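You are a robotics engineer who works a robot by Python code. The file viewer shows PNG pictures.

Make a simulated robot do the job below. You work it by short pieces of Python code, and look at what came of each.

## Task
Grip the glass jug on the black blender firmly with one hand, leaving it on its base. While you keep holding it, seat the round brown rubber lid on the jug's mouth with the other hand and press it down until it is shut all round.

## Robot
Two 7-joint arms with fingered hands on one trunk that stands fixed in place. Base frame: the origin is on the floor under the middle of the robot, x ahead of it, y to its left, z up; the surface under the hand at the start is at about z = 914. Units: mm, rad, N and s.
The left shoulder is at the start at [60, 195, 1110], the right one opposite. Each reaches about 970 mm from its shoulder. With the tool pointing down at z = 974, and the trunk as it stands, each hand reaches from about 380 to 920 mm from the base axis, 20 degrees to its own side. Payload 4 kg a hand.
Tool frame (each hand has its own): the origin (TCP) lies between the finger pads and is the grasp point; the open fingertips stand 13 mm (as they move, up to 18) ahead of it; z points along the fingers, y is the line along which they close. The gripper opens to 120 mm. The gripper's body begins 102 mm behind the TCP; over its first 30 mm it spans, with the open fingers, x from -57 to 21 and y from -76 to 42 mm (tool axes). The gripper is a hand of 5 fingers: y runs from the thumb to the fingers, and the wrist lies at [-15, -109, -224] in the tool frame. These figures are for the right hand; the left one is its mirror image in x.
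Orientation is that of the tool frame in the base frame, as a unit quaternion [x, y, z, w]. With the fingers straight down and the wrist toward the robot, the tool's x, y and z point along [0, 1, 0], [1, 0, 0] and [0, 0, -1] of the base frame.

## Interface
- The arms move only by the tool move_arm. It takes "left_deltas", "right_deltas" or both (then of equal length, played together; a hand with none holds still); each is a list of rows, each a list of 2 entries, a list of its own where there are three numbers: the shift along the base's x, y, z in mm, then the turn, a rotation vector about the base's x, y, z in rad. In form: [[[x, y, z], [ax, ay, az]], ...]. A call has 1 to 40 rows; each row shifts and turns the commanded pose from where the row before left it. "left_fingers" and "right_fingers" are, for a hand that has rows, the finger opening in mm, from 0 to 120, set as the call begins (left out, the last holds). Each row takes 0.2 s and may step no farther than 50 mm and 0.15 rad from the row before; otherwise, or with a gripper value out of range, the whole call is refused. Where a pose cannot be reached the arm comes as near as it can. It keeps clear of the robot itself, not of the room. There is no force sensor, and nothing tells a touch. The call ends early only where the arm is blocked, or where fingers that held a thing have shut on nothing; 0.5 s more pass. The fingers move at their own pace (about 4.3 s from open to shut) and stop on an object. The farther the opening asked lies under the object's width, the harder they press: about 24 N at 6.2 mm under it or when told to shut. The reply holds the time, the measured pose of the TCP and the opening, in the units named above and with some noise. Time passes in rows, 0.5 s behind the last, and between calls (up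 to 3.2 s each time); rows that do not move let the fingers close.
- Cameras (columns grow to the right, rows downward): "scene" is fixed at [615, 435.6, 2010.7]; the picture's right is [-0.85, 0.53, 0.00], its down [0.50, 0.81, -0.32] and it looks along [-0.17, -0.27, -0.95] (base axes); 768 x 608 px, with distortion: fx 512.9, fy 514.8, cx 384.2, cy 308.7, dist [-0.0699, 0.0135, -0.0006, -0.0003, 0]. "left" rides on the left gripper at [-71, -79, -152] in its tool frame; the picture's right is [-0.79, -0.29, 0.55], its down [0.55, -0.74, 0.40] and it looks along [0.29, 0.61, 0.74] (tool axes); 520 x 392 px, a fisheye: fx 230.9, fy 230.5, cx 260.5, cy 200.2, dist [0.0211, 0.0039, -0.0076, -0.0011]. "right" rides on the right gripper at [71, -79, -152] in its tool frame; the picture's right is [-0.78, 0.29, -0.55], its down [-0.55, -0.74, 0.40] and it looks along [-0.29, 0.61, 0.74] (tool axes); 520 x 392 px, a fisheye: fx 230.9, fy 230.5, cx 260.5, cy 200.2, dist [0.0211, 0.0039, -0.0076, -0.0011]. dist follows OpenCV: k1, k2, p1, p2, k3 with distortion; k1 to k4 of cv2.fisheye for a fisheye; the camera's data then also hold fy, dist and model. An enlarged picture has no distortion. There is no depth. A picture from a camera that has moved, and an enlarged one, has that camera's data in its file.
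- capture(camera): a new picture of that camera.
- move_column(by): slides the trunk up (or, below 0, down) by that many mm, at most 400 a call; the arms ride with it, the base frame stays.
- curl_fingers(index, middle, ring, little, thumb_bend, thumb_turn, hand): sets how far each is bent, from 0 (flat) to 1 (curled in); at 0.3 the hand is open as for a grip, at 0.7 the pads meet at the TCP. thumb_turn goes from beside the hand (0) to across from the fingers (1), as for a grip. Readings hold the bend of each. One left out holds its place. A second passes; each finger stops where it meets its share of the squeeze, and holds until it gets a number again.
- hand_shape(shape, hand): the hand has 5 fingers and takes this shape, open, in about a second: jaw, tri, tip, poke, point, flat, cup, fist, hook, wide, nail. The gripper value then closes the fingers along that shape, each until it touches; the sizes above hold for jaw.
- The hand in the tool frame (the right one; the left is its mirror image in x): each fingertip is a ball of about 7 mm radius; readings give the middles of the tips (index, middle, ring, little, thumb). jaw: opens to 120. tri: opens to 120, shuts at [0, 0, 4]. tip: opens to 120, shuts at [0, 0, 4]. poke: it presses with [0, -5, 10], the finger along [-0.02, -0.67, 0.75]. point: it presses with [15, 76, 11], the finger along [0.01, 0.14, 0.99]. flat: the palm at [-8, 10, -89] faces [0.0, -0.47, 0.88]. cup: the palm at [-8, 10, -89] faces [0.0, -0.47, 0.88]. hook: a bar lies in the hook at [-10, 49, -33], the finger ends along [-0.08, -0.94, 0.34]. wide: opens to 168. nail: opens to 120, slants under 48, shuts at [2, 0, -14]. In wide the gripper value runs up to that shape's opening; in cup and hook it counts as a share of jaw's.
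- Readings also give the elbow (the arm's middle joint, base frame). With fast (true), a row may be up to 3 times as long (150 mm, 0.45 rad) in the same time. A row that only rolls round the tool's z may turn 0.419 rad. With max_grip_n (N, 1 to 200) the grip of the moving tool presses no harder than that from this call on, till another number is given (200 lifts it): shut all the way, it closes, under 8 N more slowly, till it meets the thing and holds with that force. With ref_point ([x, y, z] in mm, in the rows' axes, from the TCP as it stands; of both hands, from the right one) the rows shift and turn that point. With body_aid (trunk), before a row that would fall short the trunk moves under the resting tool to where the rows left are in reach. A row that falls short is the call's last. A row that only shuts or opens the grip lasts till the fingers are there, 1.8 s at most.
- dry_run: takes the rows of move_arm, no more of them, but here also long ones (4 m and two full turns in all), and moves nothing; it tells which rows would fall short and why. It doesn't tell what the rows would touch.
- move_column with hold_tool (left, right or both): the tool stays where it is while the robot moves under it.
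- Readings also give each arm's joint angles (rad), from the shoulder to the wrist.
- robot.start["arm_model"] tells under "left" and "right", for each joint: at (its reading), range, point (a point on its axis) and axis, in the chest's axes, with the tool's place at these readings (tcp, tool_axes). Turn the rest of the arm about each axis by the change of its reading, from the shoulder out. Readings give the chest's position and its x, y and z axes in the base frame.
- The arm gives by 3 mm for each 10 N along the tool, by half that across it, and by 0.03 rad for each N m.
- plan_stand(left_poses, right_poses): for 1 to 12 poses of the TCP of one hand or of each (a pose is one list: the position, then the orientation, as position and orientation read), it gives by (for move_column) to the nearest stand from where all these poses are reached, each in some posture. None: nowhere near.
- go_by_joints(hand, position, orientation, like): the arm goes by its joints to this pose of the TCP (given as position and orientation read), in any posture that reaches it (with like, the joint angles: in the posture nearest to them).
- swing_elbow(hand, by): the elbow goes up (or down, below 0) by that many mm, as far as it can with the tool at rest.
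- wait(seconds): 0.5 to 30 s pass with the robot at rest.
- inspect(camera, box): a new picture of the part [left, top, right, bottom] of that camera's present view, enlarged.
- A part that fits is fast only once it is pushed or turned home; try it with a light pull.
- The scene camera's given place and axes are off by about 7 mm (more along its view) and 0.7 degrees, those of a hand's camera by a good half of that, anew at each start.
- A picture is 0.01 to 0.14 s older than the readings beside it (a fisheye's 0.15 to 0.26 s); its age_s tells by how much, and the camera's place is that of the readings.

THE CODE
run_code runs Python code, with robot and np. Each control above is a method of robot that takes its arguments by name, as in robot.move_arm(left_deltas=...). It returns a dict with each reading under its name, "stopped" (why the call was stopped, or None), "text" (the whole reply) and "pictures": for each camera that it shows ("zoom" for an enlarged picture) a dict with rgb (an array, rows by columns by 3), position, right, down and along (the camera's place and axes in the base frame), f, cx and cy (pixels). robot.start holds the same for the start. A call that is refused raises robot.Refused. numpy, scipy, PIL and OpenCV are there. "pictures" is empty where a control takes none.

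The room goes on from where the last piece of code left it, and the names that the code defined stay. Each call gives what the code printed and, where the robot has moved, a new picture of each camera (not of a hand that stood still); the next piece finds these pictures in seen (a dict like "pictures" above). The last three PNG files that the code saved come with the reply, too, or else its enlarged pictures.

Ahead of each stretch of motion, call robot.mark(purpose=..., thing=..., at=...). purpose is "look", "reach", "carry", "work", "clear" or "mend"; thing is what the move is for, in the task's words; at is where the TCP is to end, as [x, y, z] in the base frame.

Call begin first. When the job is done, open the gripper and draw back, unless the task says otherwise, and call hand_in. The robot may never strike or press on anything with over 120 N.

Request:
begin()

```text
The code runs in /workdir/runs/start0.
clock: 0.0
left_position: [308.8, 276.4, 1460.9]
left_orientation: [0.707, 0.707, 0.0, 0.0]
left_grip_width: 119.7
left_shape: jaw
left_bend: [0.3, 0.3, 0.3, 0.3, 0.3, 0.97]
left_fingertips: [[-6.4, 66.6, 5.8], [10.8, 67.2, 4.8], [27.7, 68.1, 0.5], [42.6, 68.8, -17.5], [-0.2, -66.3, 1.8]]
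left_joint angles: [-0.398, -0.408, 0.264, 1.468, -0.525, 1.676, 0.377]
left_elbow: [-42.0, 342.1, 1416.5]
right_position: [408.3, -56.4, 1400.7]
right_orientation: [0.707, 0.707, -0.001, 0.0]
right_grip_width: 119.7
right_shape: jaw
right_bend: [0.3, 0.3, 0.3, 0.3, 0.3, 0.97]
right_fingertips: [[6.0, 67.5, 5.0], [-10.6, 67.2, 5.7], [-27.8, 68.6, 0.0], [-42.9, 69.4, -18.1], [-0.2, -66.8, 2.0]]
right_joint angles: [-0.489, -0.042, 0.503, 1.585, -0.695, 1.487, 0.895]
right_elbow: [66.9, -295.5, 1450.4]
trunk travel left (down, up): [-532.0, 58.0]
chest position: [0.5, 0.8, 1110.9]
chest axes: [[1.0, 0.0, -0.0003], [0.0, 1.0, -0.0005], [0.0003, 0.0005, 1.0]]
at 0 s; pictures: scene, right, left
```

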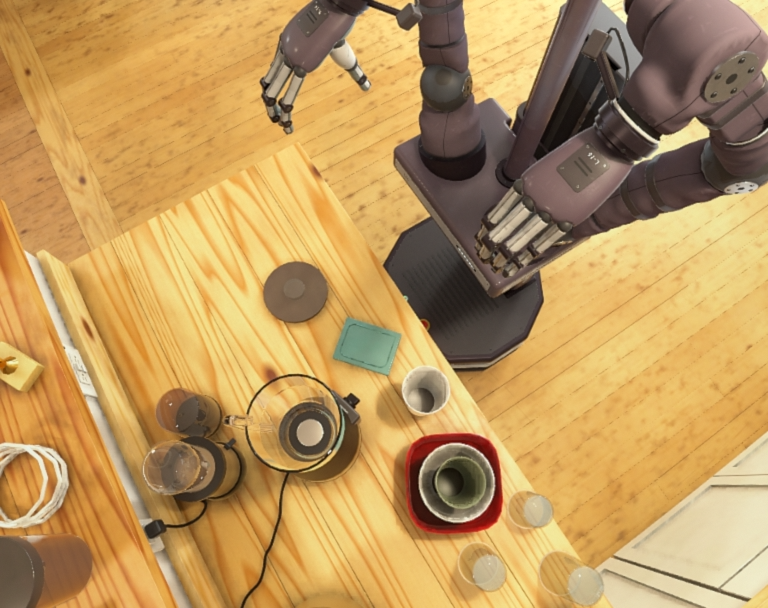

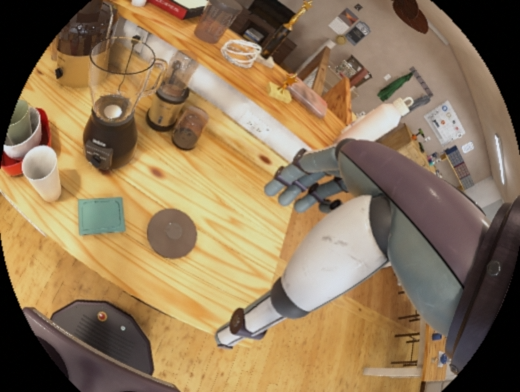

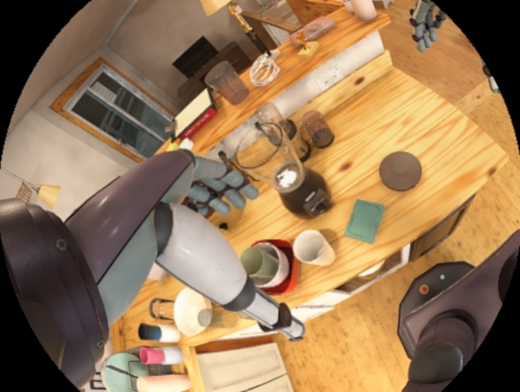

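```python
import pprint
s=robot.start
print(s.keys())
for k,v in s['pictures'].items():
    print(k,{a:(b if a!='rgb' else b.shape) for a,b in v.items()})
pprint.pprint(s['arm_model'])
z1=robot.inspect(camera='scene',box=[200,350,400,510])
z2=robot.inspect(camera='scene',box=[240,245,355,340])
z3=robot.inspect(camera='right',box=[50,15,250,185])
print({a:(b if a!='rgb' else b.shape) for a,b in z1['pictures']['zoom'].items()})
print(z1['text'])
```

```text
dict_keys(['stopped', 'text', 'clock', 'left_position', 'left_orientation', 'left_grip_width', 'left_shape', 'left_bend', 'left_fingertips', 'left_joint angles', 'left_elbow', 'right_position', 'right_orientation', 'right_grip_width', 'right_shape', 'right_bend', 'right_fingertips', 'right_joint angles', 'right_elbow', 'trunk travel left (down, up)', 'chest position', 'chest axes', 'pictures', 'arm_model'])
scene {'position': array([ 615. ,  435.6, 2010.7]), 'right': array([-0.8505,  0.526 ,  0.    ]), 'down': array([ 0.499 ,  0.8068, -0.3162]), 'along': array([-0.1663, -0.269 , -0.9487]), 'f': 512.9, 'cx': 384.2, 'cy': 308.7, 'fy': 514.8, 'dist': array([-0.0699,  0.0135, -0.0006, -0.0003,  0.    ]), 'model': 'radial', 'age_s': 0.05, 'rgb': (608, 768, 3)}
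right {'position': array([ 329.8,   14.1, 1552.4]), 'right': array([ 0.2904, -0.785 ,  0.5473]), 'down': array([-0.7366, -0.5484, -0.3958]), 'along': array([ 0.6108, -0.2881, -0.7375]), 'f': 230.9, 'cx': 260.5, 'cy': 200.2, 'fy': 230.5, 'dist': array([ 0.0211,  0.0039, -0.0076, -0.0011]), 'model': 'fisheye', 'age_s': 0.172, 'rgb': (392, 520, 3)}
left {'position': array([ 228.6,  204.1, 1613.6]), 'right': array([-0.2903, -0.7857, -0.5463]), 'down': array([-0.7353,  0.5485, -0.3982]), 'along': array([ 0.6125,  0.286 , -0.7369]), 'f': 230.9, 'cx': 260.5, 'cy': 200.2, 'fy': 230.5, 'dist': array([ 0.0211,  0.0039, -0.0076, -0.0011]), 'model': 'fisheye', 'age_s': 0.215, 'rgb': (392, 520, 3)}
{'left': {'at': [-0.39724,
                 -0.40823,
                 0.26285,
                 1.46747,
                 -0.525,
                 1.67604,
                 0.37699],
          'axis': [[-0.0003, 0.3425, 0.9395],
                   [0.387, 0.8664, -0.3157],
                   [0.3663, -0.4586, -0.8096],
                   [0.5935, 0.7853, -0.1763],
                   [-0.675, 0.3664, -0.6404],
                   [0.2939, 0.9297, 0.2221],
                   [-0.6021, -0.0004, 0.7985]],
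          'point': [[59.7, 137.2, -155.8],
                    [59.7, 194.1, 0.4],
                    [20.9, 242.6, 86.0],
                    [-42.4, 340.0, 306.7],
                    [17.5, 317.4, 407.4],
                    [198.9, 289.5, 575.8],
                    [241.1, 289.6, 519.9]],
          'range': [[-2.25147, 2.25147],
                    [-1.46608, 2.05949],
                    [-2.56563, 2.56563],
                    [0.03491, 2.56563],
                    [-2.86234, 2.86234],
                    [-2.00713, 2.00713],
                    [-3.00197, 3.00197]],
          'slides': [False, False, False, False, False, False, False],
          'tcp': [307.6, 274.7, 352.2],
          'tool_axes': [[0.0, 1.0, 0.0005],
                        [1.0, 0.0, 0.0003],
                        [0.0003, 0.0005, -1.0]]},
 'right': {'at': [-0.48817,
                  -0.04224,
                  0.50231,
                  1.58476,
                  -0.69482,
                  1.4872,
                  0.895],
           'axis': [[0.0003, 0.3433, -0.9392],
                    [-0.469, 0.8295, 0.3031],
                    [-0.0376, -0.3616, 0.9316],
                    [-0.836, 0.5222, 0.169],
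                    [0.548, 0.7773, 0.309],
                    [-0.623, 0.6258, -0.4694],
                    [0.602, 0.0004, -0.7985]],
           'point': [[59.7, -138.1, -155.9],
                     [59.7, -195.1, 0.2],
                     [55.7, -233.4, 98.7],
                     [67.0, -293.4, 340.5],
                     [127.9, -218.7, 410.8],
                     [300.2, -72.3, 515.5],
                     [342.3, -72.3, 459.6]],
           'range': [[-2.25147, 2.25147],
                     [-1.46608, 2.05949],
                     [-2.56563, 2.56563],
                     [0.03491, 2.56563],
                     [-2.86234, 2.86234],
                     [-2.00713, 2.00713],
                     [-3.00197, 3.00197]],
           'slides': [False, False, False, False, False, False, False],
           'tcp': [408.8, -57.2, 291.9],
           'tool_axes': [[0.0, 1.0, 0.0005],
                         [1.0, 0.0, 0.0002],
                         [0.0002, 0.0005, -1.0]]}}
{'position': array([ 615. ,  435.6, 2010.7]), 'right': array([-0.8505,  0.526 ,  0.    ]), 'down': array([ 0.499 ,  0.8068, -0.3162]), 'along': array([-0.1663, -0.269 , -0.9487]), 'f': 1906.7, 'cx': 703.4, 'cy': -153.1, 'age_s': 0.05, 'rgb': (608, 768, 3)}
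3.72 times; it has an f, cx and cy of its own
at 0 s; pictures: 002_zoom.png, 003_zoom.png, 004_zoom.png
```

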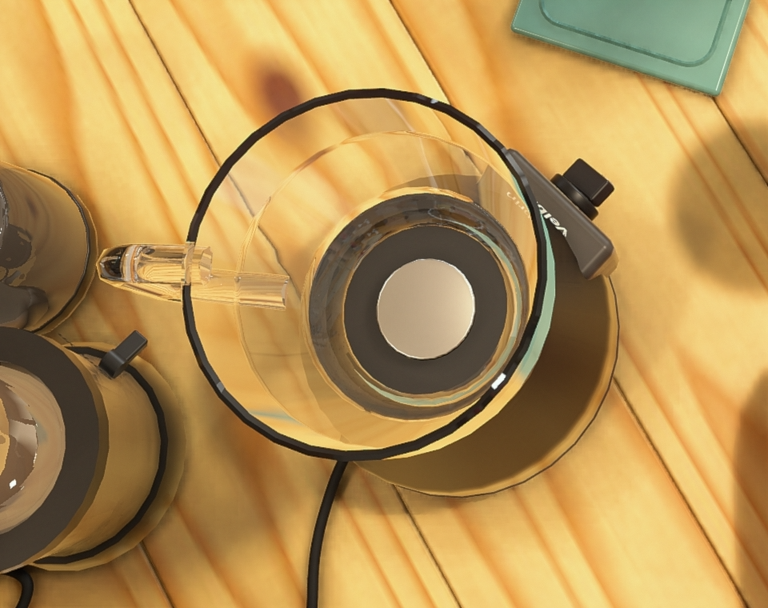

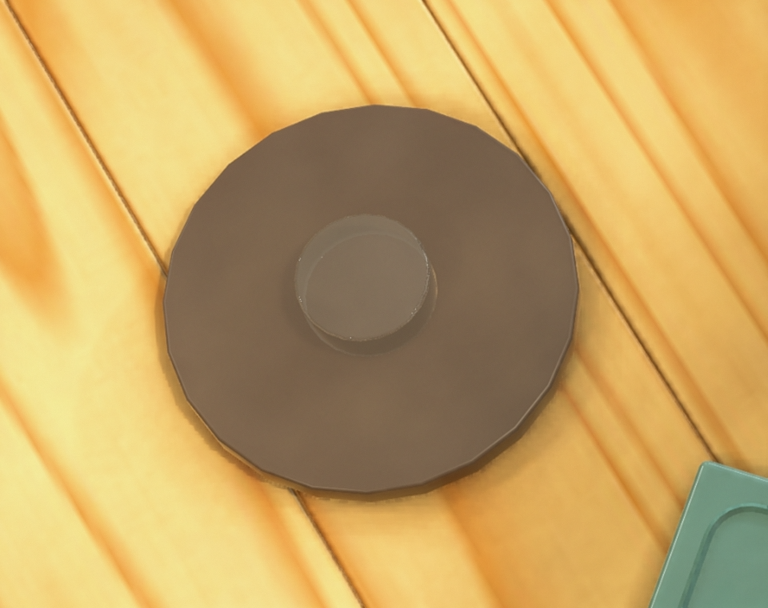

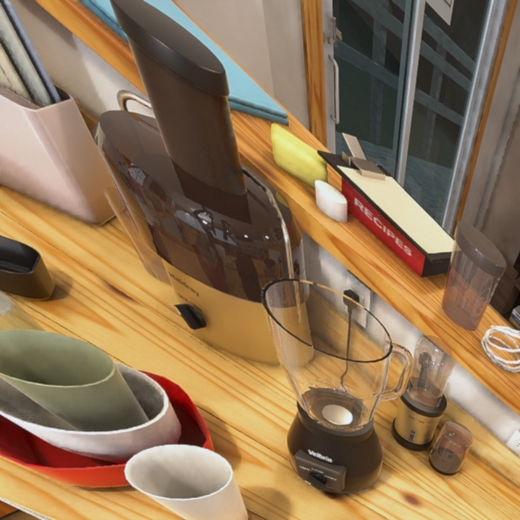

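```python
z4=robot.inspect(camera='right',box=[70,25,180,135])
z5=robot.inspect(camera='right',box=[137,198,207,268])
z6=robot.inspect(camera='left',box=[225,115,345,235])
for z in (z4,z5,z6): print({a:(b if a!='rgb' else b.shape) for a,b in z['pictures']['zoom'].items()})
```

```text
{'position': array([ 329.8,   14.1, 1552.4]), 'right': array([ 0.2904, -0.785 ,  0.5473]), 'down': array([-0.7366, -0.5484, -0.3958]), 'along': array([ 0.6108, -0.2881, -0.7375]), 'f': 476.8, 'cx': 697.2, 'cy': 653.1, 'age_s': 0.172, 'rgb': (520, 520, 3)}
{'position': array([ 329.8,   14.1, 1552.4]), 'right': array([ 0.2904, -0.785 ,  0.5473]), 'down': array([-0.7366, -0.5484, -0.3958]), 'along': array([ 0.6108, -0.2881, -0.7375]), 'f': 1400.0, 'cx': 849.5, 'cy': 33.5, 'age_s': 0.172, 'rgb': (520, 520, 3)}
{'position': array([ 228.6,  204.1, 1613.6]), 'right': array([-0.2903, -0.7857, -0.5463]), 'down': array([-0.7353,  0.5485, -0.3982]), 'along': array([ 0.6125,  0.286 , -0.7369]), 'f': 924.2, 'cx': 149.7, 'cy': 373.2, 'age_s': 0.215, 'rgb': (520, 520, 3)}
at 0 s; pictures: 005_zoom.png, 006_zoom.png, 007_zoom.png
```

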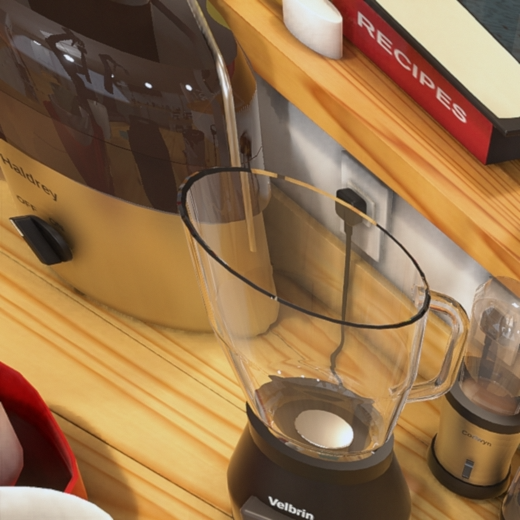

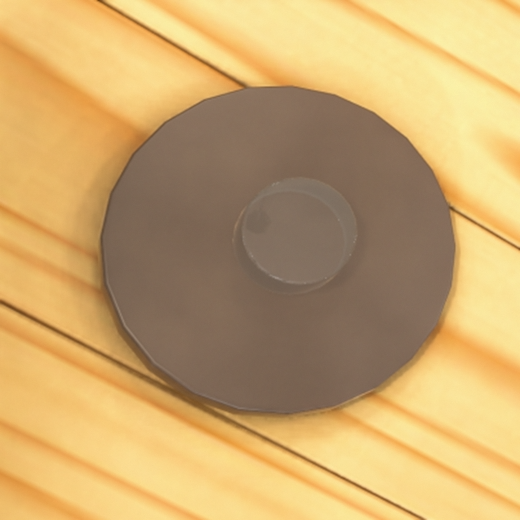

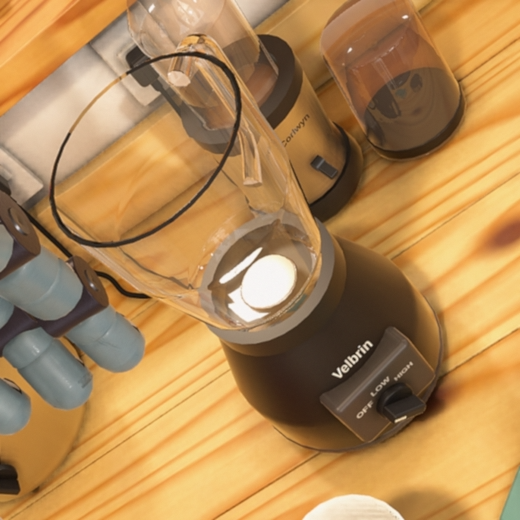

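```python
z7=robot.inspect(camera='left',box=[368,138,434,204])
z8=robot.inspect(camera='right',box=[65,85,160,180])
z9=robot.inspect(camera='scene',box=[100,300,490,608])
for z in (z7,z8,z9): print({a:(b if a!='rgb' else b.shape) for a,b in z['pictures']['zoom'].items()})
```

```text
{'position': array([ 228.6,  204.1, 1613.6]), 'right': array([-0.2903, -0.7857, -0.5463]), 'down': array([-0.7353,  0.5485, -0.3982]), 'along': array([ 0.6125,  0.286 , -0.7369]), 'f': 1163.0, 'cx': -581.2, 'cy': 445.9, 'age_s': 0.215, 'rgb': (520, 520, 3)}
{'position': array([ 329.8,   14.1, 1552.4]), 'right': array([ 0.2904, -0.785 ,  0.5473]), 'down': array([-0.7366, -0.5484, -0.3958]), 'along': array([ 0.6108, -0.2881, -0.7375]), 'f': 661.1, 'cx': 826.4, 'cy': 534.6, 'age_s': 0.172, 'rgb': (520, 520, 3)}
{'position': array([ 615. ,  435.6, 2010.7]), 'right': array([-0.8505,  0.526 ,  0.    ]), 'down': array([ 0.499 ,  0.8068, -0.3162]), 'along': array([-0.1663, -0.269 , -0.9487]), 'f': 971.1, 'cx': 562.0, 'cy': 17.0, 'age_s': 0.05, 'rgb': (608, 768, 3)}
at 0 s; pictures: 008_zoom.png, 009_zoom.png, 010_zoom.png
```

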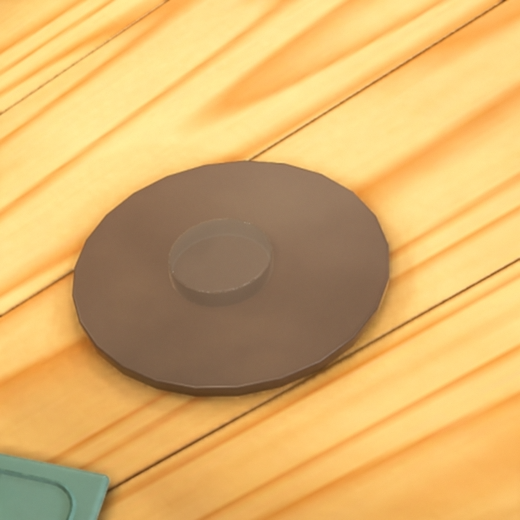

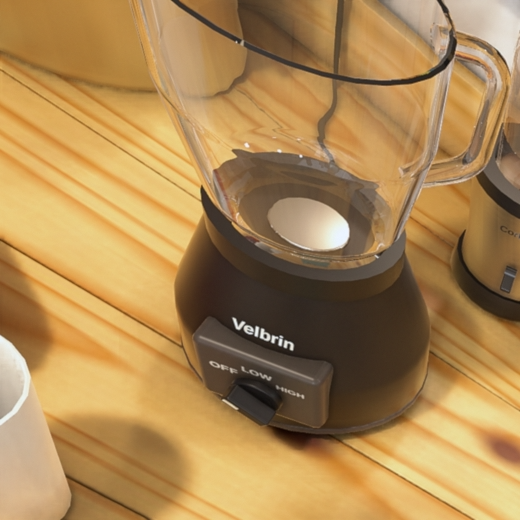

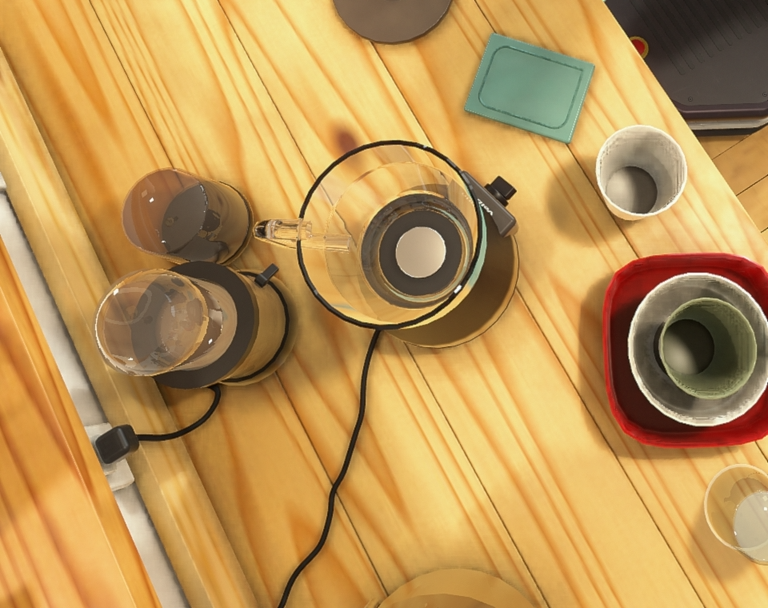

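```python
import cv2
from scipy.optimize import least_squares
from scipy.spatial.transform import Rotation as Rot
from PIL import Image, ImageDraw
np.set_printoptions(precision=3,suppress=True,linewidth=150)
def Z(r): return r['pictures']['zoom']
def ray(p,u,v):
    K=np.array([[p['f'],0,p['cx']],[0,p.get('fy',p['f']),p['cy']],[0,0,1.]])
    pt=np.array([[[u,v]]],float)
    if p.get('model')=='fisheye': x,y=cv2.fisheye.undistortPoints(pt,K,np.array(p['dist'],float))[0,0]
    elif 'dist' in p: x,y=cv2.undistortPoints(pt,K,np.array(p['dist'],float))[0,0]
    else: x,y=(u-p['cx'])/p['f'],(v-p['cy'])/p['f']
    d=x*p['right']+y*p['down']+p['along']; return d/np.linalg.norm(d)
def proj(p,X):
    X=np.atleast_2d(X).astype(float)-p['position']
    C=np.linalg.solve(np.stack([p['right'],p['down'],p['along']],1),X.T).T
    K=np.array([[p['f'],0,p['cx']],[0,p.get('fy',p['f']),p['cy']],[0,0,1.]])
    if p.get('model')=='fisheye':
        r=np.hypot(C[:,0],C[:,1]); th=np.arctan2(r,C[:,2]); k=p['dist']
        td=th*(1+k[0]*th**2+k[1]*th**4+k[2]*th**6+k[3]*th**8)
        return np.stack([K[0,0]*td*C[:,0]/r+K[0,2],K[1,1]*td*C[:,1]/r+K[1,2]],1)
    return cv2.projectPoints(np.ascontiguousarray(C),np.zeros(3),np.zeros(3),K,np.array(p.get('dist',np.zeros(5)),float))[0][:,0]
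def atz(p,u,v,z):
    d=ray(p,u,v); return p['position']+d*(z-p['position'][2])/d[2]
def tri(*obs):
    A=np.zeros((3,3));b=np.zeros(3)
    for p,u,v in obs:
        d=ray(p,u,v);M=np.eye(3)-np.outer(d,d);A+=M;b+=M@p['position']
    X=np.linalg.solve(A,b)
    return X,[round(float(np.linalg.norm(np.cross(X-p['position'],ray(p,u,v)))),1) for p,u,v in obs]
def circ(P):
    P=np.array(P)[:,:2];A=np.c_[2*P,np.ones(len(P))];s=np.linalg.lstsq(A,(P**2).sum(1),rcond=None)[0]
    r=np.sqrt(s[2]+s[0]**2+s[1]**2);return np.array([s[0],s[1],r,np.std(np.linalg.norm(P-s[:2],axis=1))])
def fitc(obs,x0):
    def f(x): return np.concatenate([[np.linalg.norm(atz(p,u,v,x[2])[:2]-x[:2])-x[3] for u,v in pts] for p,pts in obs])
    r=least_squares(f,x0);return r.x,np.std(r.fun)
rim=[(Z(z1),[(380,93),(434,101),(191,243),(186,290),(219,385),(345,455),(499,381),(541,280),(505,152),(270,128)]),
     (Z(z4),[(182,205),(215,170),(290,179),(380,227),(427,295),(375,326),(276,297),(215,255)]),
     (Z(z6),[(200,54),(239,100),(215,172),(100,245),(53,195),(85,112),(140,67),(160,226)])]
print(fitc(rim,[600,170,1220,72]))
for zz in (1200,1220,1240):
    print(zz,[circ([atz(p,u,v,zz) for u,v in pts]) for p,pts in rim])
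lid=[(Z(z2),[(375,104),(164,303),(578,285),(370,492),(219,443),(519,153),(229,164),(517,431)]),
     (Z(z5),[(293,86),(101,243),(456,250),(290,414),(155,366),(415,140),(160,126),(418,358)]),
     (Z(z7),[(249,160),(73,277),(389,257),(236,388),(118,364),(353,192),(132,192),(325,362)])]
print(fitc(lid,[500,-50,930,72]))
for zz in (914,925,935):
    print(zz,[circ([atz(p,u,v,zz) for u,v in pts]) for p,pts in lid])
knob=[(Z(z2),[(362,213),(295,280),(429,277),(358,341),(315,232),(410,322)]),
     (Z(z5),[(300,177),(242,230),(357,232),(300,284),(340,268),(258,268)]),
     (Z(z7),[(225,218),(168,260),(272,250),(215,292),(255,280),(185,231)])]
print(fitc(knob,[500,-50,940,22]))
for zz in (930,940,950):
    print(zz,[circ([atz(p,u,v,zz) for u,v in pts]) for p,pts in knob])
print('blade',tri((Z(z1),426,308),(Z(z4),324,429),(Z(z6),269,281)))
print('green corner', tri((Z(z2),704,463),(Z(z7),107,476)))
```

```text
(array([ 684.916,  297.938, 1253.803,   69.473]), np.float64(2.8825263090661988))
1200 [array([690.495, 288.902,  74.095,   0.521]), array([753.451, 350.972,  83.651,   0.272]), array([748.168, 308.125,  78.561,   0.623])]
1220 [array([688.633, 292.521,  72.267,   0.508]), array([729.407, 331.853,  78.904,   0.257]), array([723.044, 303.095,  74.763,   0.593])]
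1240 [array([686.77 , 296.14 ,  70.439,   0.495]), array([705.364, 312.735,  74.156,   0.242]), array([697.92 , 298.064,  70.964,   0.563])]
(array([573.952, -20.349, 913.369,  75.11 ]), np.float64(1.769629497932232))
914 [array([573.332, -18.324,  74.175,   0.439]), array([572.352, -21.929,  76.248,   0.651]), array([575.615, -20.182,  74.744,   0.631])]
925 [array([573.75 , -13.771,  73.431,   0.435]), array([568.172, -21.309,  74.934,   0.639]), array([570.159, -16.656,  73.568,   0.621])]
935 [array([574.13 ,  -9.632,  72.755,   0.431]), array([564.373, -20.744,  73.74 ,   0.629]), array([565.198, -13.45 ,  72.5  ,   0.612])]
(array([573.845, -19.691, 932.194,  24.287]), np.float64(1.4384610241516667))
930 [array([573.306, -19.403,  24.065,   0.371]), array([572.954, -21.124,  24.369,   0.186]), array([576.859, -20.92 ,  24.032,   0.16 ])]
940 [array([573.692, -15.193,  23.843,   0.368]), array([569.047, -20.558,  23.978,   0.183]), array([571.764, -17.628,  23.681,   0.158])]
950 [array([574.078, -10.983,  23.62 ,   0.364]), array([565.14 , -19.992,  23.586,   0.18 ]), array([566.67 , -14.336,  23.329,   0.155])]
blade (array([ 685.811,  297.56 , 1073.638]), [0.8, 1.7, 2.2])
green corner (array([504.261,  97.15 , 912.921]), [0.9, 0.9])
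at 0 s; pictures: none, as the robot has not moved
```

```python
R0=np.array([[0,1,0],[1,0,0],[0,0,-1.]]).T
def Rz(a): return Rot.from_euler('z',a,degrees=True).as_matrix()
def Rx(a): return Rot.from_euler('x',a,degrees=True).as_matrix()
def Ry(a): return Rot.from_euler('y',a,degrees=True).as_matrix()
def Q(R): return Rot.from_matrix(R).as_quat().tolist()
for yaw in (0,20,40,60):
  for tx,ty in ((0,0),(-5,0),(-10,0),(-15,0),(0,15),(0,-15)):
    R=Rz(yaw)@R0@Rx(tx)@Ry(ty)
    r=robot.plan_stand(right_poses=[[686,298,1272]+Q(R)])
    print(yaw,tx,ty,R[:,2],r['text'][:150].replace('\n',' | '))
r=robot.plan_stand(left_poses=[[686,298,1300]+Q(R0),[573,-19,935]+Q(R0)]);print(r)
```

```text
0 0 0 [ 0.  0. -1.] by: None
0 -5 0 [ 0.087  0.    -0.996] by: None
0 -10 0 [ 0.174  0.    -0.985] by: None
0 -15 0 [ 0.259  0.    -0.966] by: None
0 0 15 [ 0.     0.259 -0.966] by: None
0 0 -15 [ 0.    -0.259 -0.966] by: None
20 0 0 [ 0.  0. -1.] by: None
20 -5 0 [ 0.082  0.03  -0.996] by: None
20 -10 0 [ 0.163  0.059 -0.985] by: None
20 -15 0 [ 0.243  0.089 -0.966] by: None
20 0 15 [-0.089  0.243 -0.966] by: None
20 0 -15 [ 0.089 -0.243 -0.966] by: None
40 0 0 [ 0.  0. -1.] by: None
40 -5 0 [ 0.067  0.056 -0.996] by: None
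40 -10 0 [ 0.133  0.112 -0.985] by: None
40 -15 0 [ 0.198  0.166 -0.966] by: None
40 0 15 [-0.166  0.198 -0.966] by: None
40 0 -15 [ 0.166 -0.198 -0.966] by: None
60 0 0 [ 0.  0. -1.] by: None
60 -5 0 [ 0.044  0.075 -0.996] by: None
60 -10 0 [ 0.087  0.15  -0.985] by: None
60 -15 0 [ 0.129  0.224 -0.966] by: None
60 0 15 [-0.224  0.129 -0.966] by: None
60 0 -15 [ 0.224 -0.129 -0.966] by: None
{'stopped': None, 'text': 'by: 0.0', 'by': 0.0, 'pictures': {}}
at 0 s; pictures: scene
```

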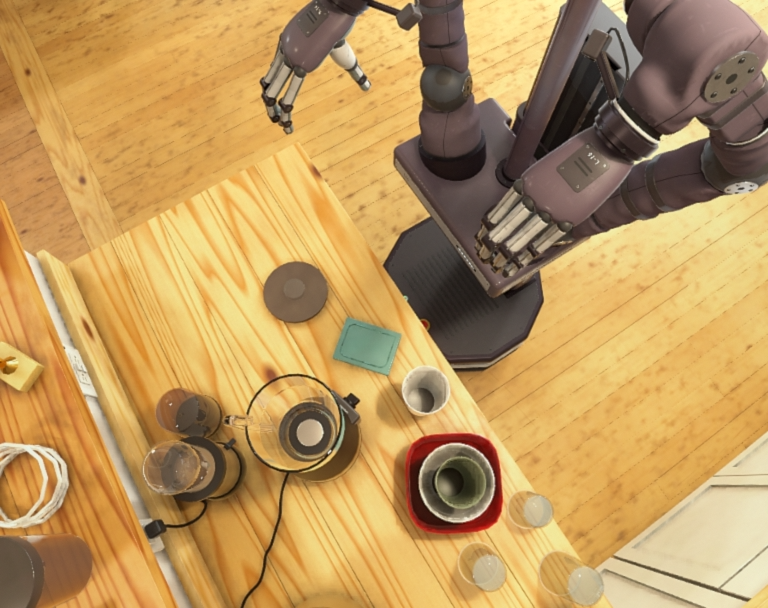

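```python
AM=robot.start['arm_model']
CH=np.array([0.5,0.8,1110.0])
def fk(h,q,ch=None):
    ch=CH if ch is None else ch
    m=AM[h];R=np.eye(3);t=np.zeros(3);pts=[];axs=[]
    for i in range(7):
        a=np.array(m['axis'][i]);a=a/np.linalg.norm(a);p=np.array(m['point'][i])
        pts.append(R@p+t+ch);axs.append(R@a)
        Ri=Rot.from_rotvec(a*(q[i]-m['at'][i])).as_matrix();ti=p-Ri@p
        t=R@ti+t;R=R@Ri
    return R@np.array(m['tcp'])+t+ch,R@np.array(m['tool_axes']).T,np.array(pts),np.array(axs)
def ik(h,P,R,q0,ch=None,w=0.3):
    rg=np.array(AM[h]['range'])
    def f(q):
        p,r,_,_=fk(h,q,ch);return np.r_[p-P,300*Rot.from_matrix(r@R.T).as_rotvec(),w*(q-q0)]
    s=least_squares(f,np.clip(q0,rg[:,0]+.06,rg[:,1]-.06),bounds=(rg[:,0]+.05,rg[:,1]-.05),max_nfev=60)
    return s.x,np.linalg.norm(s.fun[:6])
for h in('left','right'): print(fk(h,robot.start[h+'_joint angles'])[:3])
def side(h,al,pitch=0):
    z=np.array([np.cos(np.radians(al)),np.sin(np.radians(al)),0]);x=np.array([0,0,1. if h=='right' else -1.]);y=np.cross(z,x)
    return np.stack([x,y,z],1)@Ry(pitch)
for al in (0,10,20,30,40):
    R=side('right',al)
    r=robot.plan_stand(right_poses=[[686,298,1170]+Q(R)]);print('R hold',al,r['text'])
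for al in (-60,-45,-30,-15,0):
    R=side('left',al)
    r=robot.plan_stand(left_poses=[[686,298,1170]+Q(R)]);print('L hold',al,r['text'])
for yaw,tx,ty in ((38,-20,0),(38,-25,0),(38,-30,0),(38,-40,0),(0,0,30),(0,-10,30),(-10,0,40),(-10,0,50),(-10,0,60)):
    R=Rz(yaw)@R0@Rx(tx)@Ry(ty)
    r=robot.plan_stand(right_poses=[[686,298,1290]+Q(R)])
    print(yaw,tx,ty,R[:,2],r['text'])
```

```text
(array([ 308.052,  274.844, 1462.225]), array([[ 0.002,  1.   ,  0.001],
       [ 1.   , -0.002,  0.001],
       [ 0.001,  0.001, -1.   ]]), array([[  60.2  ,  138.   ,  954.2  ],
       [  60.2  ,  194.9  , 1110.4  ],
       [  21.433,  243.423, 1196.002],
       [ -41.83 ,  340.819, 1416.714],
       [  18.012,  318.027, 1517.406],
       [ 199.332,  289.66 , 1685.814],
       [ 241.544,  289.729, 1629.923]]))
(array([ 409.032,  -55.823, 1401.947]), array([[-0.002,  1.   ,  0.001],
       [ 1.   ,  0.002,  0.   ],
       [ 0.   ,  0.001, -1.   ]]), array([[  60.2  , -137.3  ,  954.1  ],
       [  60.2  , -194.3  , 1110.2  ],
       [  56.224, -232.592, 1208.704],
       [  67.533, -292.542, 1450.516],
       [ 128.303, -217.725, 1520.804],
       [ 300.35 ,  -71.024, 1625.5  ],
       [ 342.476,  -70.975, 1569.62 ]]))
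R hold 0 by: None
R hold 10 by: 0.0
R hold 20 by: 0.0
R hold 30 by: 0.0
R hold 40 by: 0.0
L hold -60 by: 0.0
L hold -45 by: 0.0
L hold -30 by: 0.0
L hold -15 by: 0.0
L hold 0 by: 0.0
38 -20 0 [ 0.27   0.211 -0.94 ] by: None
38 -25 0 [ 0.333  0.26  -0.906] by: None
38 -30 0 [ 0.394  0.308 -0.866] by: 0.0
38 -40 0 [ 0.507  0.396 -0.766] by: 0.0
0 0 30 [ 0.     0.5   -0.866] by: None
0 -10 30 [ 0.15   0.5   -0.853] by: None
-10 0 40 [ 0.112  0.633 -0.766] by: None
-10 0 50 [ 0.133  0.754 -0.643] by: 0.0
-10 0 60 [ 0.15   0.853 -0.5  ] by: 0.0
at 0 s; pictures: scene
```

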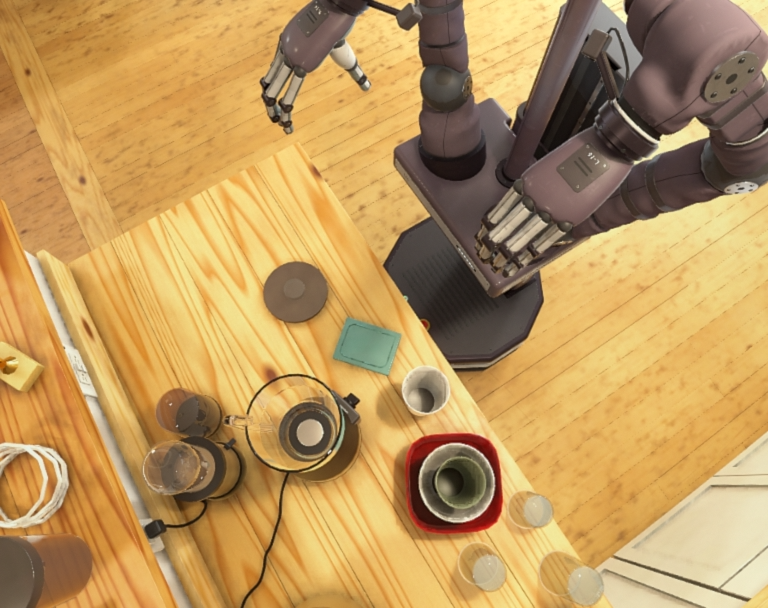

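```python
S0=robot.start['pictures']
def zoomat(cam,full,pts,m=4):
    uv=proj(full,pts);H,W=full['rgb'].shape[:2]
    lo=uv.min(0)-m;hi=uv.max(0)+m
    box=[int(max(0,lo[0])),int(max(0,lo[1])),int(min(W,hi[0])),int(min(H,hi[1]))]
    return Z(robot.inspect(camera=cam,box=box))
def ortho(p,c,half,z,res=0.5):
    n=int(2*half/res);g=(np.arange(n)-n/2)*res
    X,Y=np.meshgrid(c[0]+g,c[1]+g,indexing='ij')
    uv=proj(p,np.c_[X.ravel(),Y.ravel(),np.full(n*n,z)]).reshape(n,n,2).astype(np.float32)
    return cv2.remap(p['rgb'],uv[...,0],uv[...,1],cv2.INTER_LINEAR)
cs=[(480,130),(660,160),(470,-130),(700,-40),(830,30),(570,380),(780,-120)]
PZ={};rows=[]
for cam in('scene','right','left'):
    row=[]
    for i,c in enumerate(cs):
        p=zoomat(cam,S0[cam],[[c[0]+a,c[1]+b,914] for a in(-60,60) for b in(-60,60)]);PZ[cam,i]=p
        row.append(ortho(p,c,60,914))
    rows.append(np.hstack(row))
Image.fromarray(np.vstack(rows)).save('o.png')
```

```text
at 0 s; pictures: o.png
```

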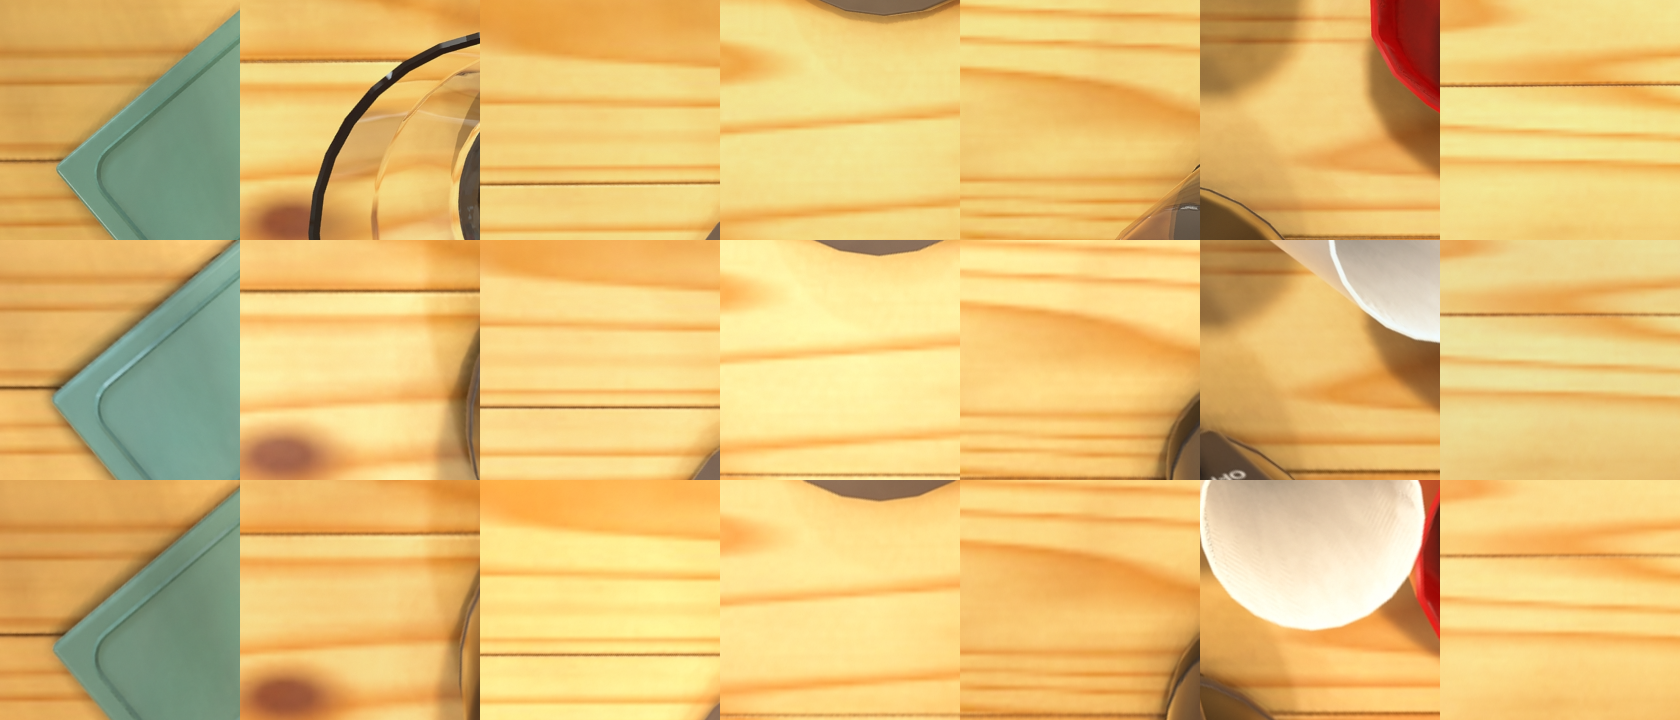

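```python
def hp(im):
    g=np.log(im[...,2].astype(np.float32)+10);return cv2.GaussianBlur(g,(0,0),2)-cv2.GaussianBlur(g,(0,0),14)
TP={}
for i,(r0,r1,c0,c1) in {3:(35,200,15,150),4:(30,150,20,220),6:(25,200,20,220),2:(25,160,20,220)}.items():
    c=cs[i];ref=hp(ortho(PZ['right',i],c,60,914))[r0:r1,c0:c1];obs=[]
    for cam in('scene','right','left'):
        im=hp(ortho(PZ[cam,i],c,60,914));m=cv2.matchTemplate(im,ref,cv2.TM_CCOEFF_NORMED);_,v,_,l=cv2.minMaxLoc(m)
        X=[c[0]+(l[1]+(r1-r0)/2-120)*.5,c[1]+(l[0]+(c1-c0)/2-120)*.5,914];print(i,cam,round(v,3),X)
        obs.append((cam,PZ[cam,i],*proj(PZ[cam,i],X)[0]))
    TP[i]=obs
def pose(r,h): return np.array(r[h+'_position'],float),Rot.from_quat(r[h+'_orientation']).as_matrix()
def tips(r,h):
    P,R=pose(r,h);return P+np.array(r[h+'_fingertips'])@R.T
def draw(p,sets,name=None,rad=1.5):
    im=Image.fromarray(p['rgb'].copy());d=ImageDraw.Draw(im)
    for X,col in sets:
        for u,v in proj(p,X): d.ellipse([u-rad,v-rad,u+rad,v+rad],fill=col)
    if name: im.save(name)
    return np.array(im)
def ring(c,r,n=60):
    a=np.linspace(0,2*np.pi,n,endpoint=False);return np.c_[c[0]+r*np.cos(a),c[1]+r*np.sin(a),np.full(n,c[2])]
def balls(p,T,r=7):
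    o=[]
    for t in T:
        d=t-p['position'];d/=np.linalg.norm(d);e=np.cross(d,[.3,.5,.1]);e/=np.linalg.norm(e);g=np.cross(d,e)
        o+= [t]+[t+r*(np.cos(a)*e+np.sin(a)*g) for a in np.linspace(0,6.28,16)]
    return np.array(o)
ZT={}
for h in('left','right'):
    T=tips(robot.start,h);p=zoomat('scene',S0['scene'],T,m=20);ZT[h]=p
    draw(p,[(balls(p,T),'red')],h+'.png');print(proj(p,T))
ims=[]
for h in('left','right'):
    T=tips(robot.start,h)
    row=[]
    for k in (0,4):
        p=zoomat(h,S0[h],T[k:k+1],m=40);ZT[h,k]=p;row.append(draw(p,[(balls(p,T),'red')]));print(h,k,proj(p,T[k]))
    ims.append(np.hstack(row))
Image.fromarray(np.vstack(ims)).save('t.png')
```

```text
3 scene 0.988 [703.25, -50.75, 914]
3 right 1.0 [698.75, -58.75, 914]
3 left 0.991 [699.75, -55.25, 914]
4 scene 0.992 [818.0, 38.0, 914]
4 right 1.0 [815.0, 30.0, 914]
4 left 0.995 [814.5, 33.0, 914]
6 scene 0.975 [780.75, -110.5, 914]
6 right 1.0 [776.25, -120.0, 914]
6 left 0.99 [776.75, -114.5, 914]
2 scene 0.986 [464.75, -123.5, 914]
2 right 1.0 [456.25, -130.0, 914]
2 left 0.991 [460.75, -126.0, 914]
[[140.866 369.591]
 [183.695 428.105]
 [228.589 481.431]
 [284.686 504.253]
 [626.575 109.916]]
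[[229.071 432.165]
 [200.328 388.328]
 [160.333 329.467]
 [115.793 240.687]
 [659.118 187.175]]
left 0 [[265.281 264.28 ]]
left 4 [[241.631 225.376]]
right 0 [[263.897 267.68 ]]
right 4 [[288.082 221.341]]
at 0 s; pictures: left.png, right.png, t.png
```

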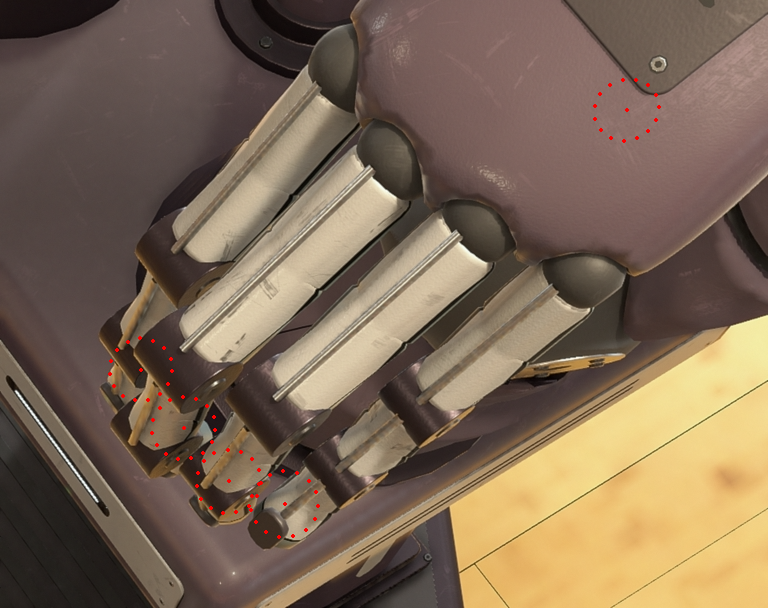

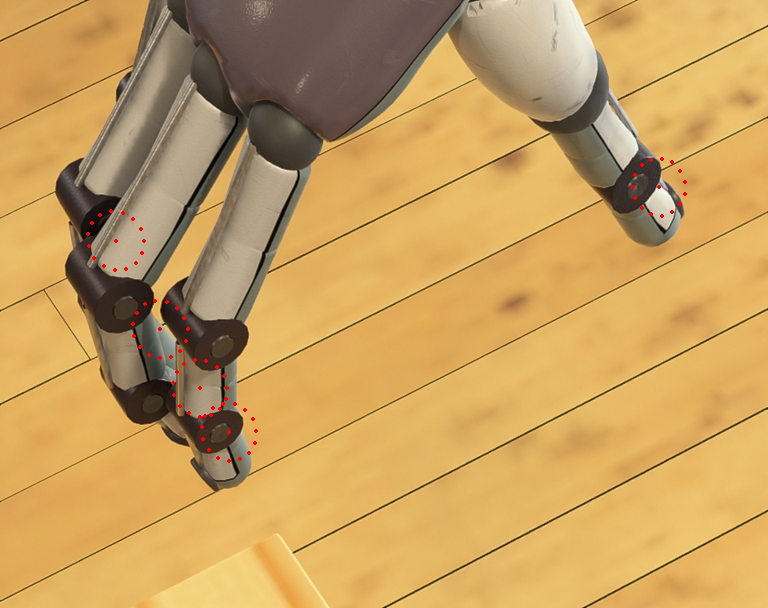

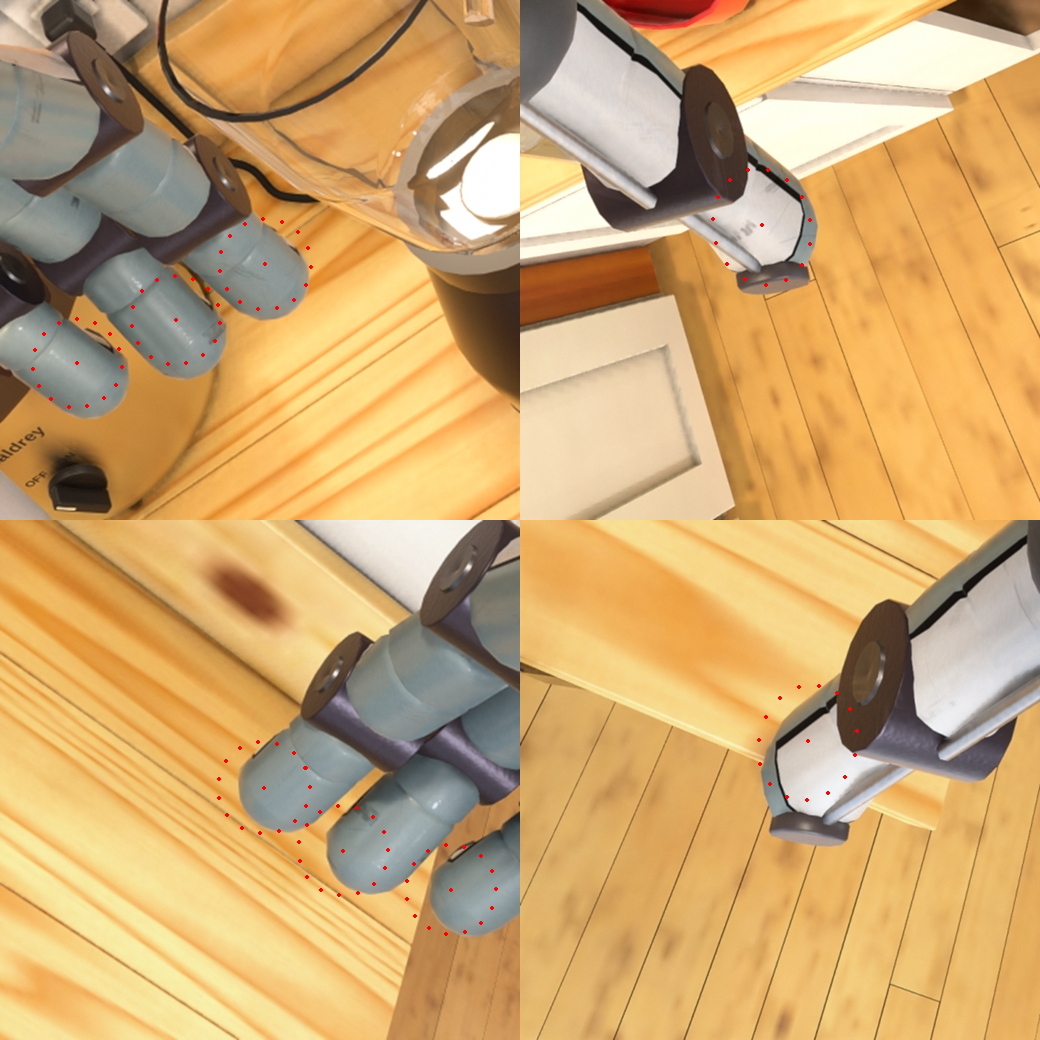

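```python
COR={c:np.zeros(6) for c in('scene','left','right')}
def cor(cam,p,c=None):
    c=COR[cam] if c is None else c
    A=np.stack([p['right'],p['down'],p['along']],1);q=dict(p);q['position']=p['position']+A@c[:3]
    B=A@Rot.from_rotvec(c[3:]).as_matrix();q['right'],q['down'],q['along']=B.T;return q
def op(cam,i,col,row): 
    c=cs[i];return (cam,PZ[cam,i],*proj(PZ[cam,i],[c[0]+(row-120)*.5,c[1]+(col-120)*.5,914])[0])
TABLE=list(TP.values())+[[op('scene',1,58,222),op('right',1,43,215),op('left',1,45,215)]]
FREE=[[op('scene',0,57,170),op('right',0,53,160),op('left',0,53,169)],[('scene',Z(z1),426,308),('right',Z(z4),324,429),('left',Z(z6),269,281)]]
TL,TR=tips(robot.start,'left'),tips(robot.start,'right')
KNOWN=[(('scene',ZT['right'],223,459),TR[0]),(('scene',ZT['right'],653,217),TR[4]),
 (('left',ZT['left',0],263,273),TL[0]),(('left',ZT['left',0],181,332),TL[1]),(('left',ZT['left',0],85,373),TL[2]),(('left',ZT['left',4],247,234),TL[4]),
 (('right',ZT['right',0],285,266),TR[0]),(('right',ZT['right',0],372,328),TR[1]),(('right',ZT['right',0],474,372),TR[2]),(('right',ZT['right',4],292,250),TR[4])]
cn=('scene','right','left')
CIRC={'rim':([(c,)+o for c,o in zip(cn,rim)],[685,298,1250,70]),'lid':([(c,)+o for c,o in zip(cn,lid)],[573,-20,920,74]),'knob':([(c,)+o for c,o in zip(cn,knob)],[573,-20,935,24])}
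def ba(verbose=True):
    global ZTAB
    x0=np.r_[np.concatenate([COR[c] for c in cn]),914,np.concatenate([tri(*[o[1:] for o in ob])[0] for ob in TABLE+FREE]),np.concatenate([v[1] for v in CIRC.values()])]
    def pre(p,u,v):
        A=np.stack([p['right'],p['down'],p['along']],1);return A,p['position'],np.linalg.solve(A,ray(p,u,v))
    PT=[[(o[0],pre(*o[1:])) for o in ob] for ob in TABLE+FREE];KN=[(o[0],pre(*o[1:]),X) for o,X in KNOWN]
    CI=[[(c,pre(p,u,v)) for c,p,pts in ob for u,v in pts] for ob,_ in CIRC.values()]
    def f(x):
        C={c:(x[6*i:6*i+3],Rot.from_rotvec(x[6*i+3:6*i+6]).as_matrix()) for i,c in enumerate(cn)};r=[]
        for i,c in enumerate(cn):
            s=1 if c=='scene' else .55
            r+=list(x[6*i:6*i+3]/(np.array([4,4,7])*s))+list(x[6*i+3:6*i+6]/(0.008*s))
        r.append((x[18]-914)/1.0);k=19
        def rr(c,q):
            A,P,d=q;d=A@(C[c][1]@d);return P+A@C[c][0],d/np.linalg.norm(d)
        for j,ob in enumerate(PT):
            X=x[k:k+3];k+=3
            if j<len(TABLE): r.append((X[2]-x[18])/.2)
            for c,q in ob:
                P,d=rr(c,q);r+=list(np.cross(X-P,d)/.8)
        for c,q,X in KN:
            P,d=rr(c,q);r+=list(np.cross(X-P,d)/1.2)
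        for ob in CI:
            X=x[k:k+4];k+=4
            for c,q in ob:
                P,d=rr(c,q);Y=P+d*(X[2]-P[2])/d[2];e=Y[:2]-X[:2];n=np.linalg.norm(e);e/=n
                g=abs(d[2])/np.hypot(d[2],d[:2]@e)
                r.append((n-X[3])*g/.7)
        return np.array(r)
    s=least_squares(f,x0,x_scale='jac');x=s.x;sd=np.sqrt(np.diag(np.linalg.pinv(s.jac.T@s.jac)))
    for i,c in enumerate(cn): COR[c]=x[6*i:6*i+6];print(c,COR[c][:3],np.degrees(COR[c][3:]))
    ZTAB=x[18];k=19+3*len(PT);out={}
    print('table',ZTAB,'rms',np.sqrt(np.mean(s.fun**2)),'free',x[19+3*len(TABLE):k].reshape(-1,3))
    for n in CIRC: out[n]=x[k:k+4];print(n,out[n],sd[k:k+4]);k+=4
    return out
G=ba()
```

```text
scene [-0.124 -3.246 -1.004] [0.177 0.022 0.32 ]
right [-2.86   0.492  7.114] [ 0.091  0.08  -0.076]
left [-0.825 -2.092 -4.307] [-0.035  0.129  0.054]
table 914.1440215039072 rms 0.562756806365121 free [[ 501.287   94.001  919.565]
 [ 683.214  292.798 1076.691]]
rim [ 683.316  292.793 1254.028   69.241] [1.532 1.011 1.063 0.276]
lid [569.588 -21.141 925.005  73.937] [1.498 1.234 1.42  0.231]
knob [569.344 -20.626 943.88   23.706] [1.474 1.2   1.505 0.184]
at 0 s; pictures: none, as the robot has not moved
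```

```python
J=G['rim'][:2]
s1=cor('scene',Z(z1));r4=cor('right',Z(z4));l6=cor('left',Z(z6));r8=cor('right',Z(z8));s9=cor('scene',Z(z9));r3=cor('right',Z(z3))
def onaxis(p,pts):
    s=least_squares(lambda x:[np.linalg.norm(atz(p,u,v,x[0])[:2]-J)-x[1] for u,v in pts],[1100,55]);return s.x,np.std(s.fun)
print('kink',onaxis(s1,[(400,130),(240,290),(300,165),(470,150),(255,365)]))
print('foot',onaxis(s1,[(303,310),(415,187),(530,300),(415,420)]))
def sil(p,u,v):
    d=ray(p,u,v);t=(J-p['position'][:2])@d[:2]/(d[:2]@d[:2]);X=p['position']+t*d;return round(X[2]),round(np.linalg.norm(X[:2]-J),1)
print([sil(r8,*a) for a in[(128,0),(150,70),(180,140),(208,190),(408,222),(430,160),(450,80),(174,300),(431,350)]])
print([sil(l6,*a) for a in[(120,278),(165,302),(205,321),(285,165),(310,215)]])
print('handle top outer',tri((s1,100,264),(r4,466,318),(l6,203,40)))
print('handle low root',tri((s1,286,291),(r8,402,172),(l6,254,182)))
print('handle up root',tri((s1,208,264),(l6,179,77)))
Sc=cor('scene',S0['scene']);Rc=cor('right',S0['right']);Lc=cor('left',S0['left'])
print('cup',tri((Sc,426,390),(Rc,40,162),(Lc,309,245)))
print('green cup',tri((Sc,460,482),(Lc,256,264)))
print('small blender top',tri((Sc,169,468),(Rc,185,60),(Lc,268,113)))
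print('brown cup',tri((Sc,177,409),(Rc,195,113),(Lc,312,120)))
za=robot.inspect(camera='left',box=[160,40,340,220])
zb=robot.inspect(camera='scene',box=[0,180,420,608])
```

```text
kink (array([1188.229,   64.975]), np.float64(0.812883565350477))
foot (array([1113.153,   52.378]), np.float64(0.11989199523373219))
[(1215, np.float64(70.5)), (1177, np.float64(68.1)), (1133, np.float64(61.7)), (1095, np.float64(53.0)), (1106, np.float64(57.9)), (1168, np.float64(66.3)), (1232, np.float64(71.1)), (989, np.float64(83.3)), (968, np.float64(86.1))]
[(1197, np.float64(70.7)), (1148, np.float64(63.4)), (1101, np.float64(54.8)), (1162, np.float64(61.9)), (1106, np.float64(54.2))]
handle top outer (array([ 777.021,  228.487, 1219.271]), [1.0, 0.9, 1.3])
handle low root (array([ 729.45 ,  259.851, 1127.449]), [0.9, 1.7, 2.0])
handle up root (array([ 737.834,  254.007, 1235.159]), [0.7, 0.7])
cup (array([ 465.131,  336.068, 1063.01 ]), [2.0, 1.1, 1.0])
green cup (array([ 501.411,  506.98 , 1055.988]), [0.5, 0.5])
small blender top (array([ 894.646,  236.172, 1176.744]), [1.9, 5.6, 6.6])
brown cup (array([ 874.542,  123.694, 1053.041]), [4.9, 6.3, 6.8])
at 0 s; pictures: 084_zoom.png, 085_zoom.png
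```

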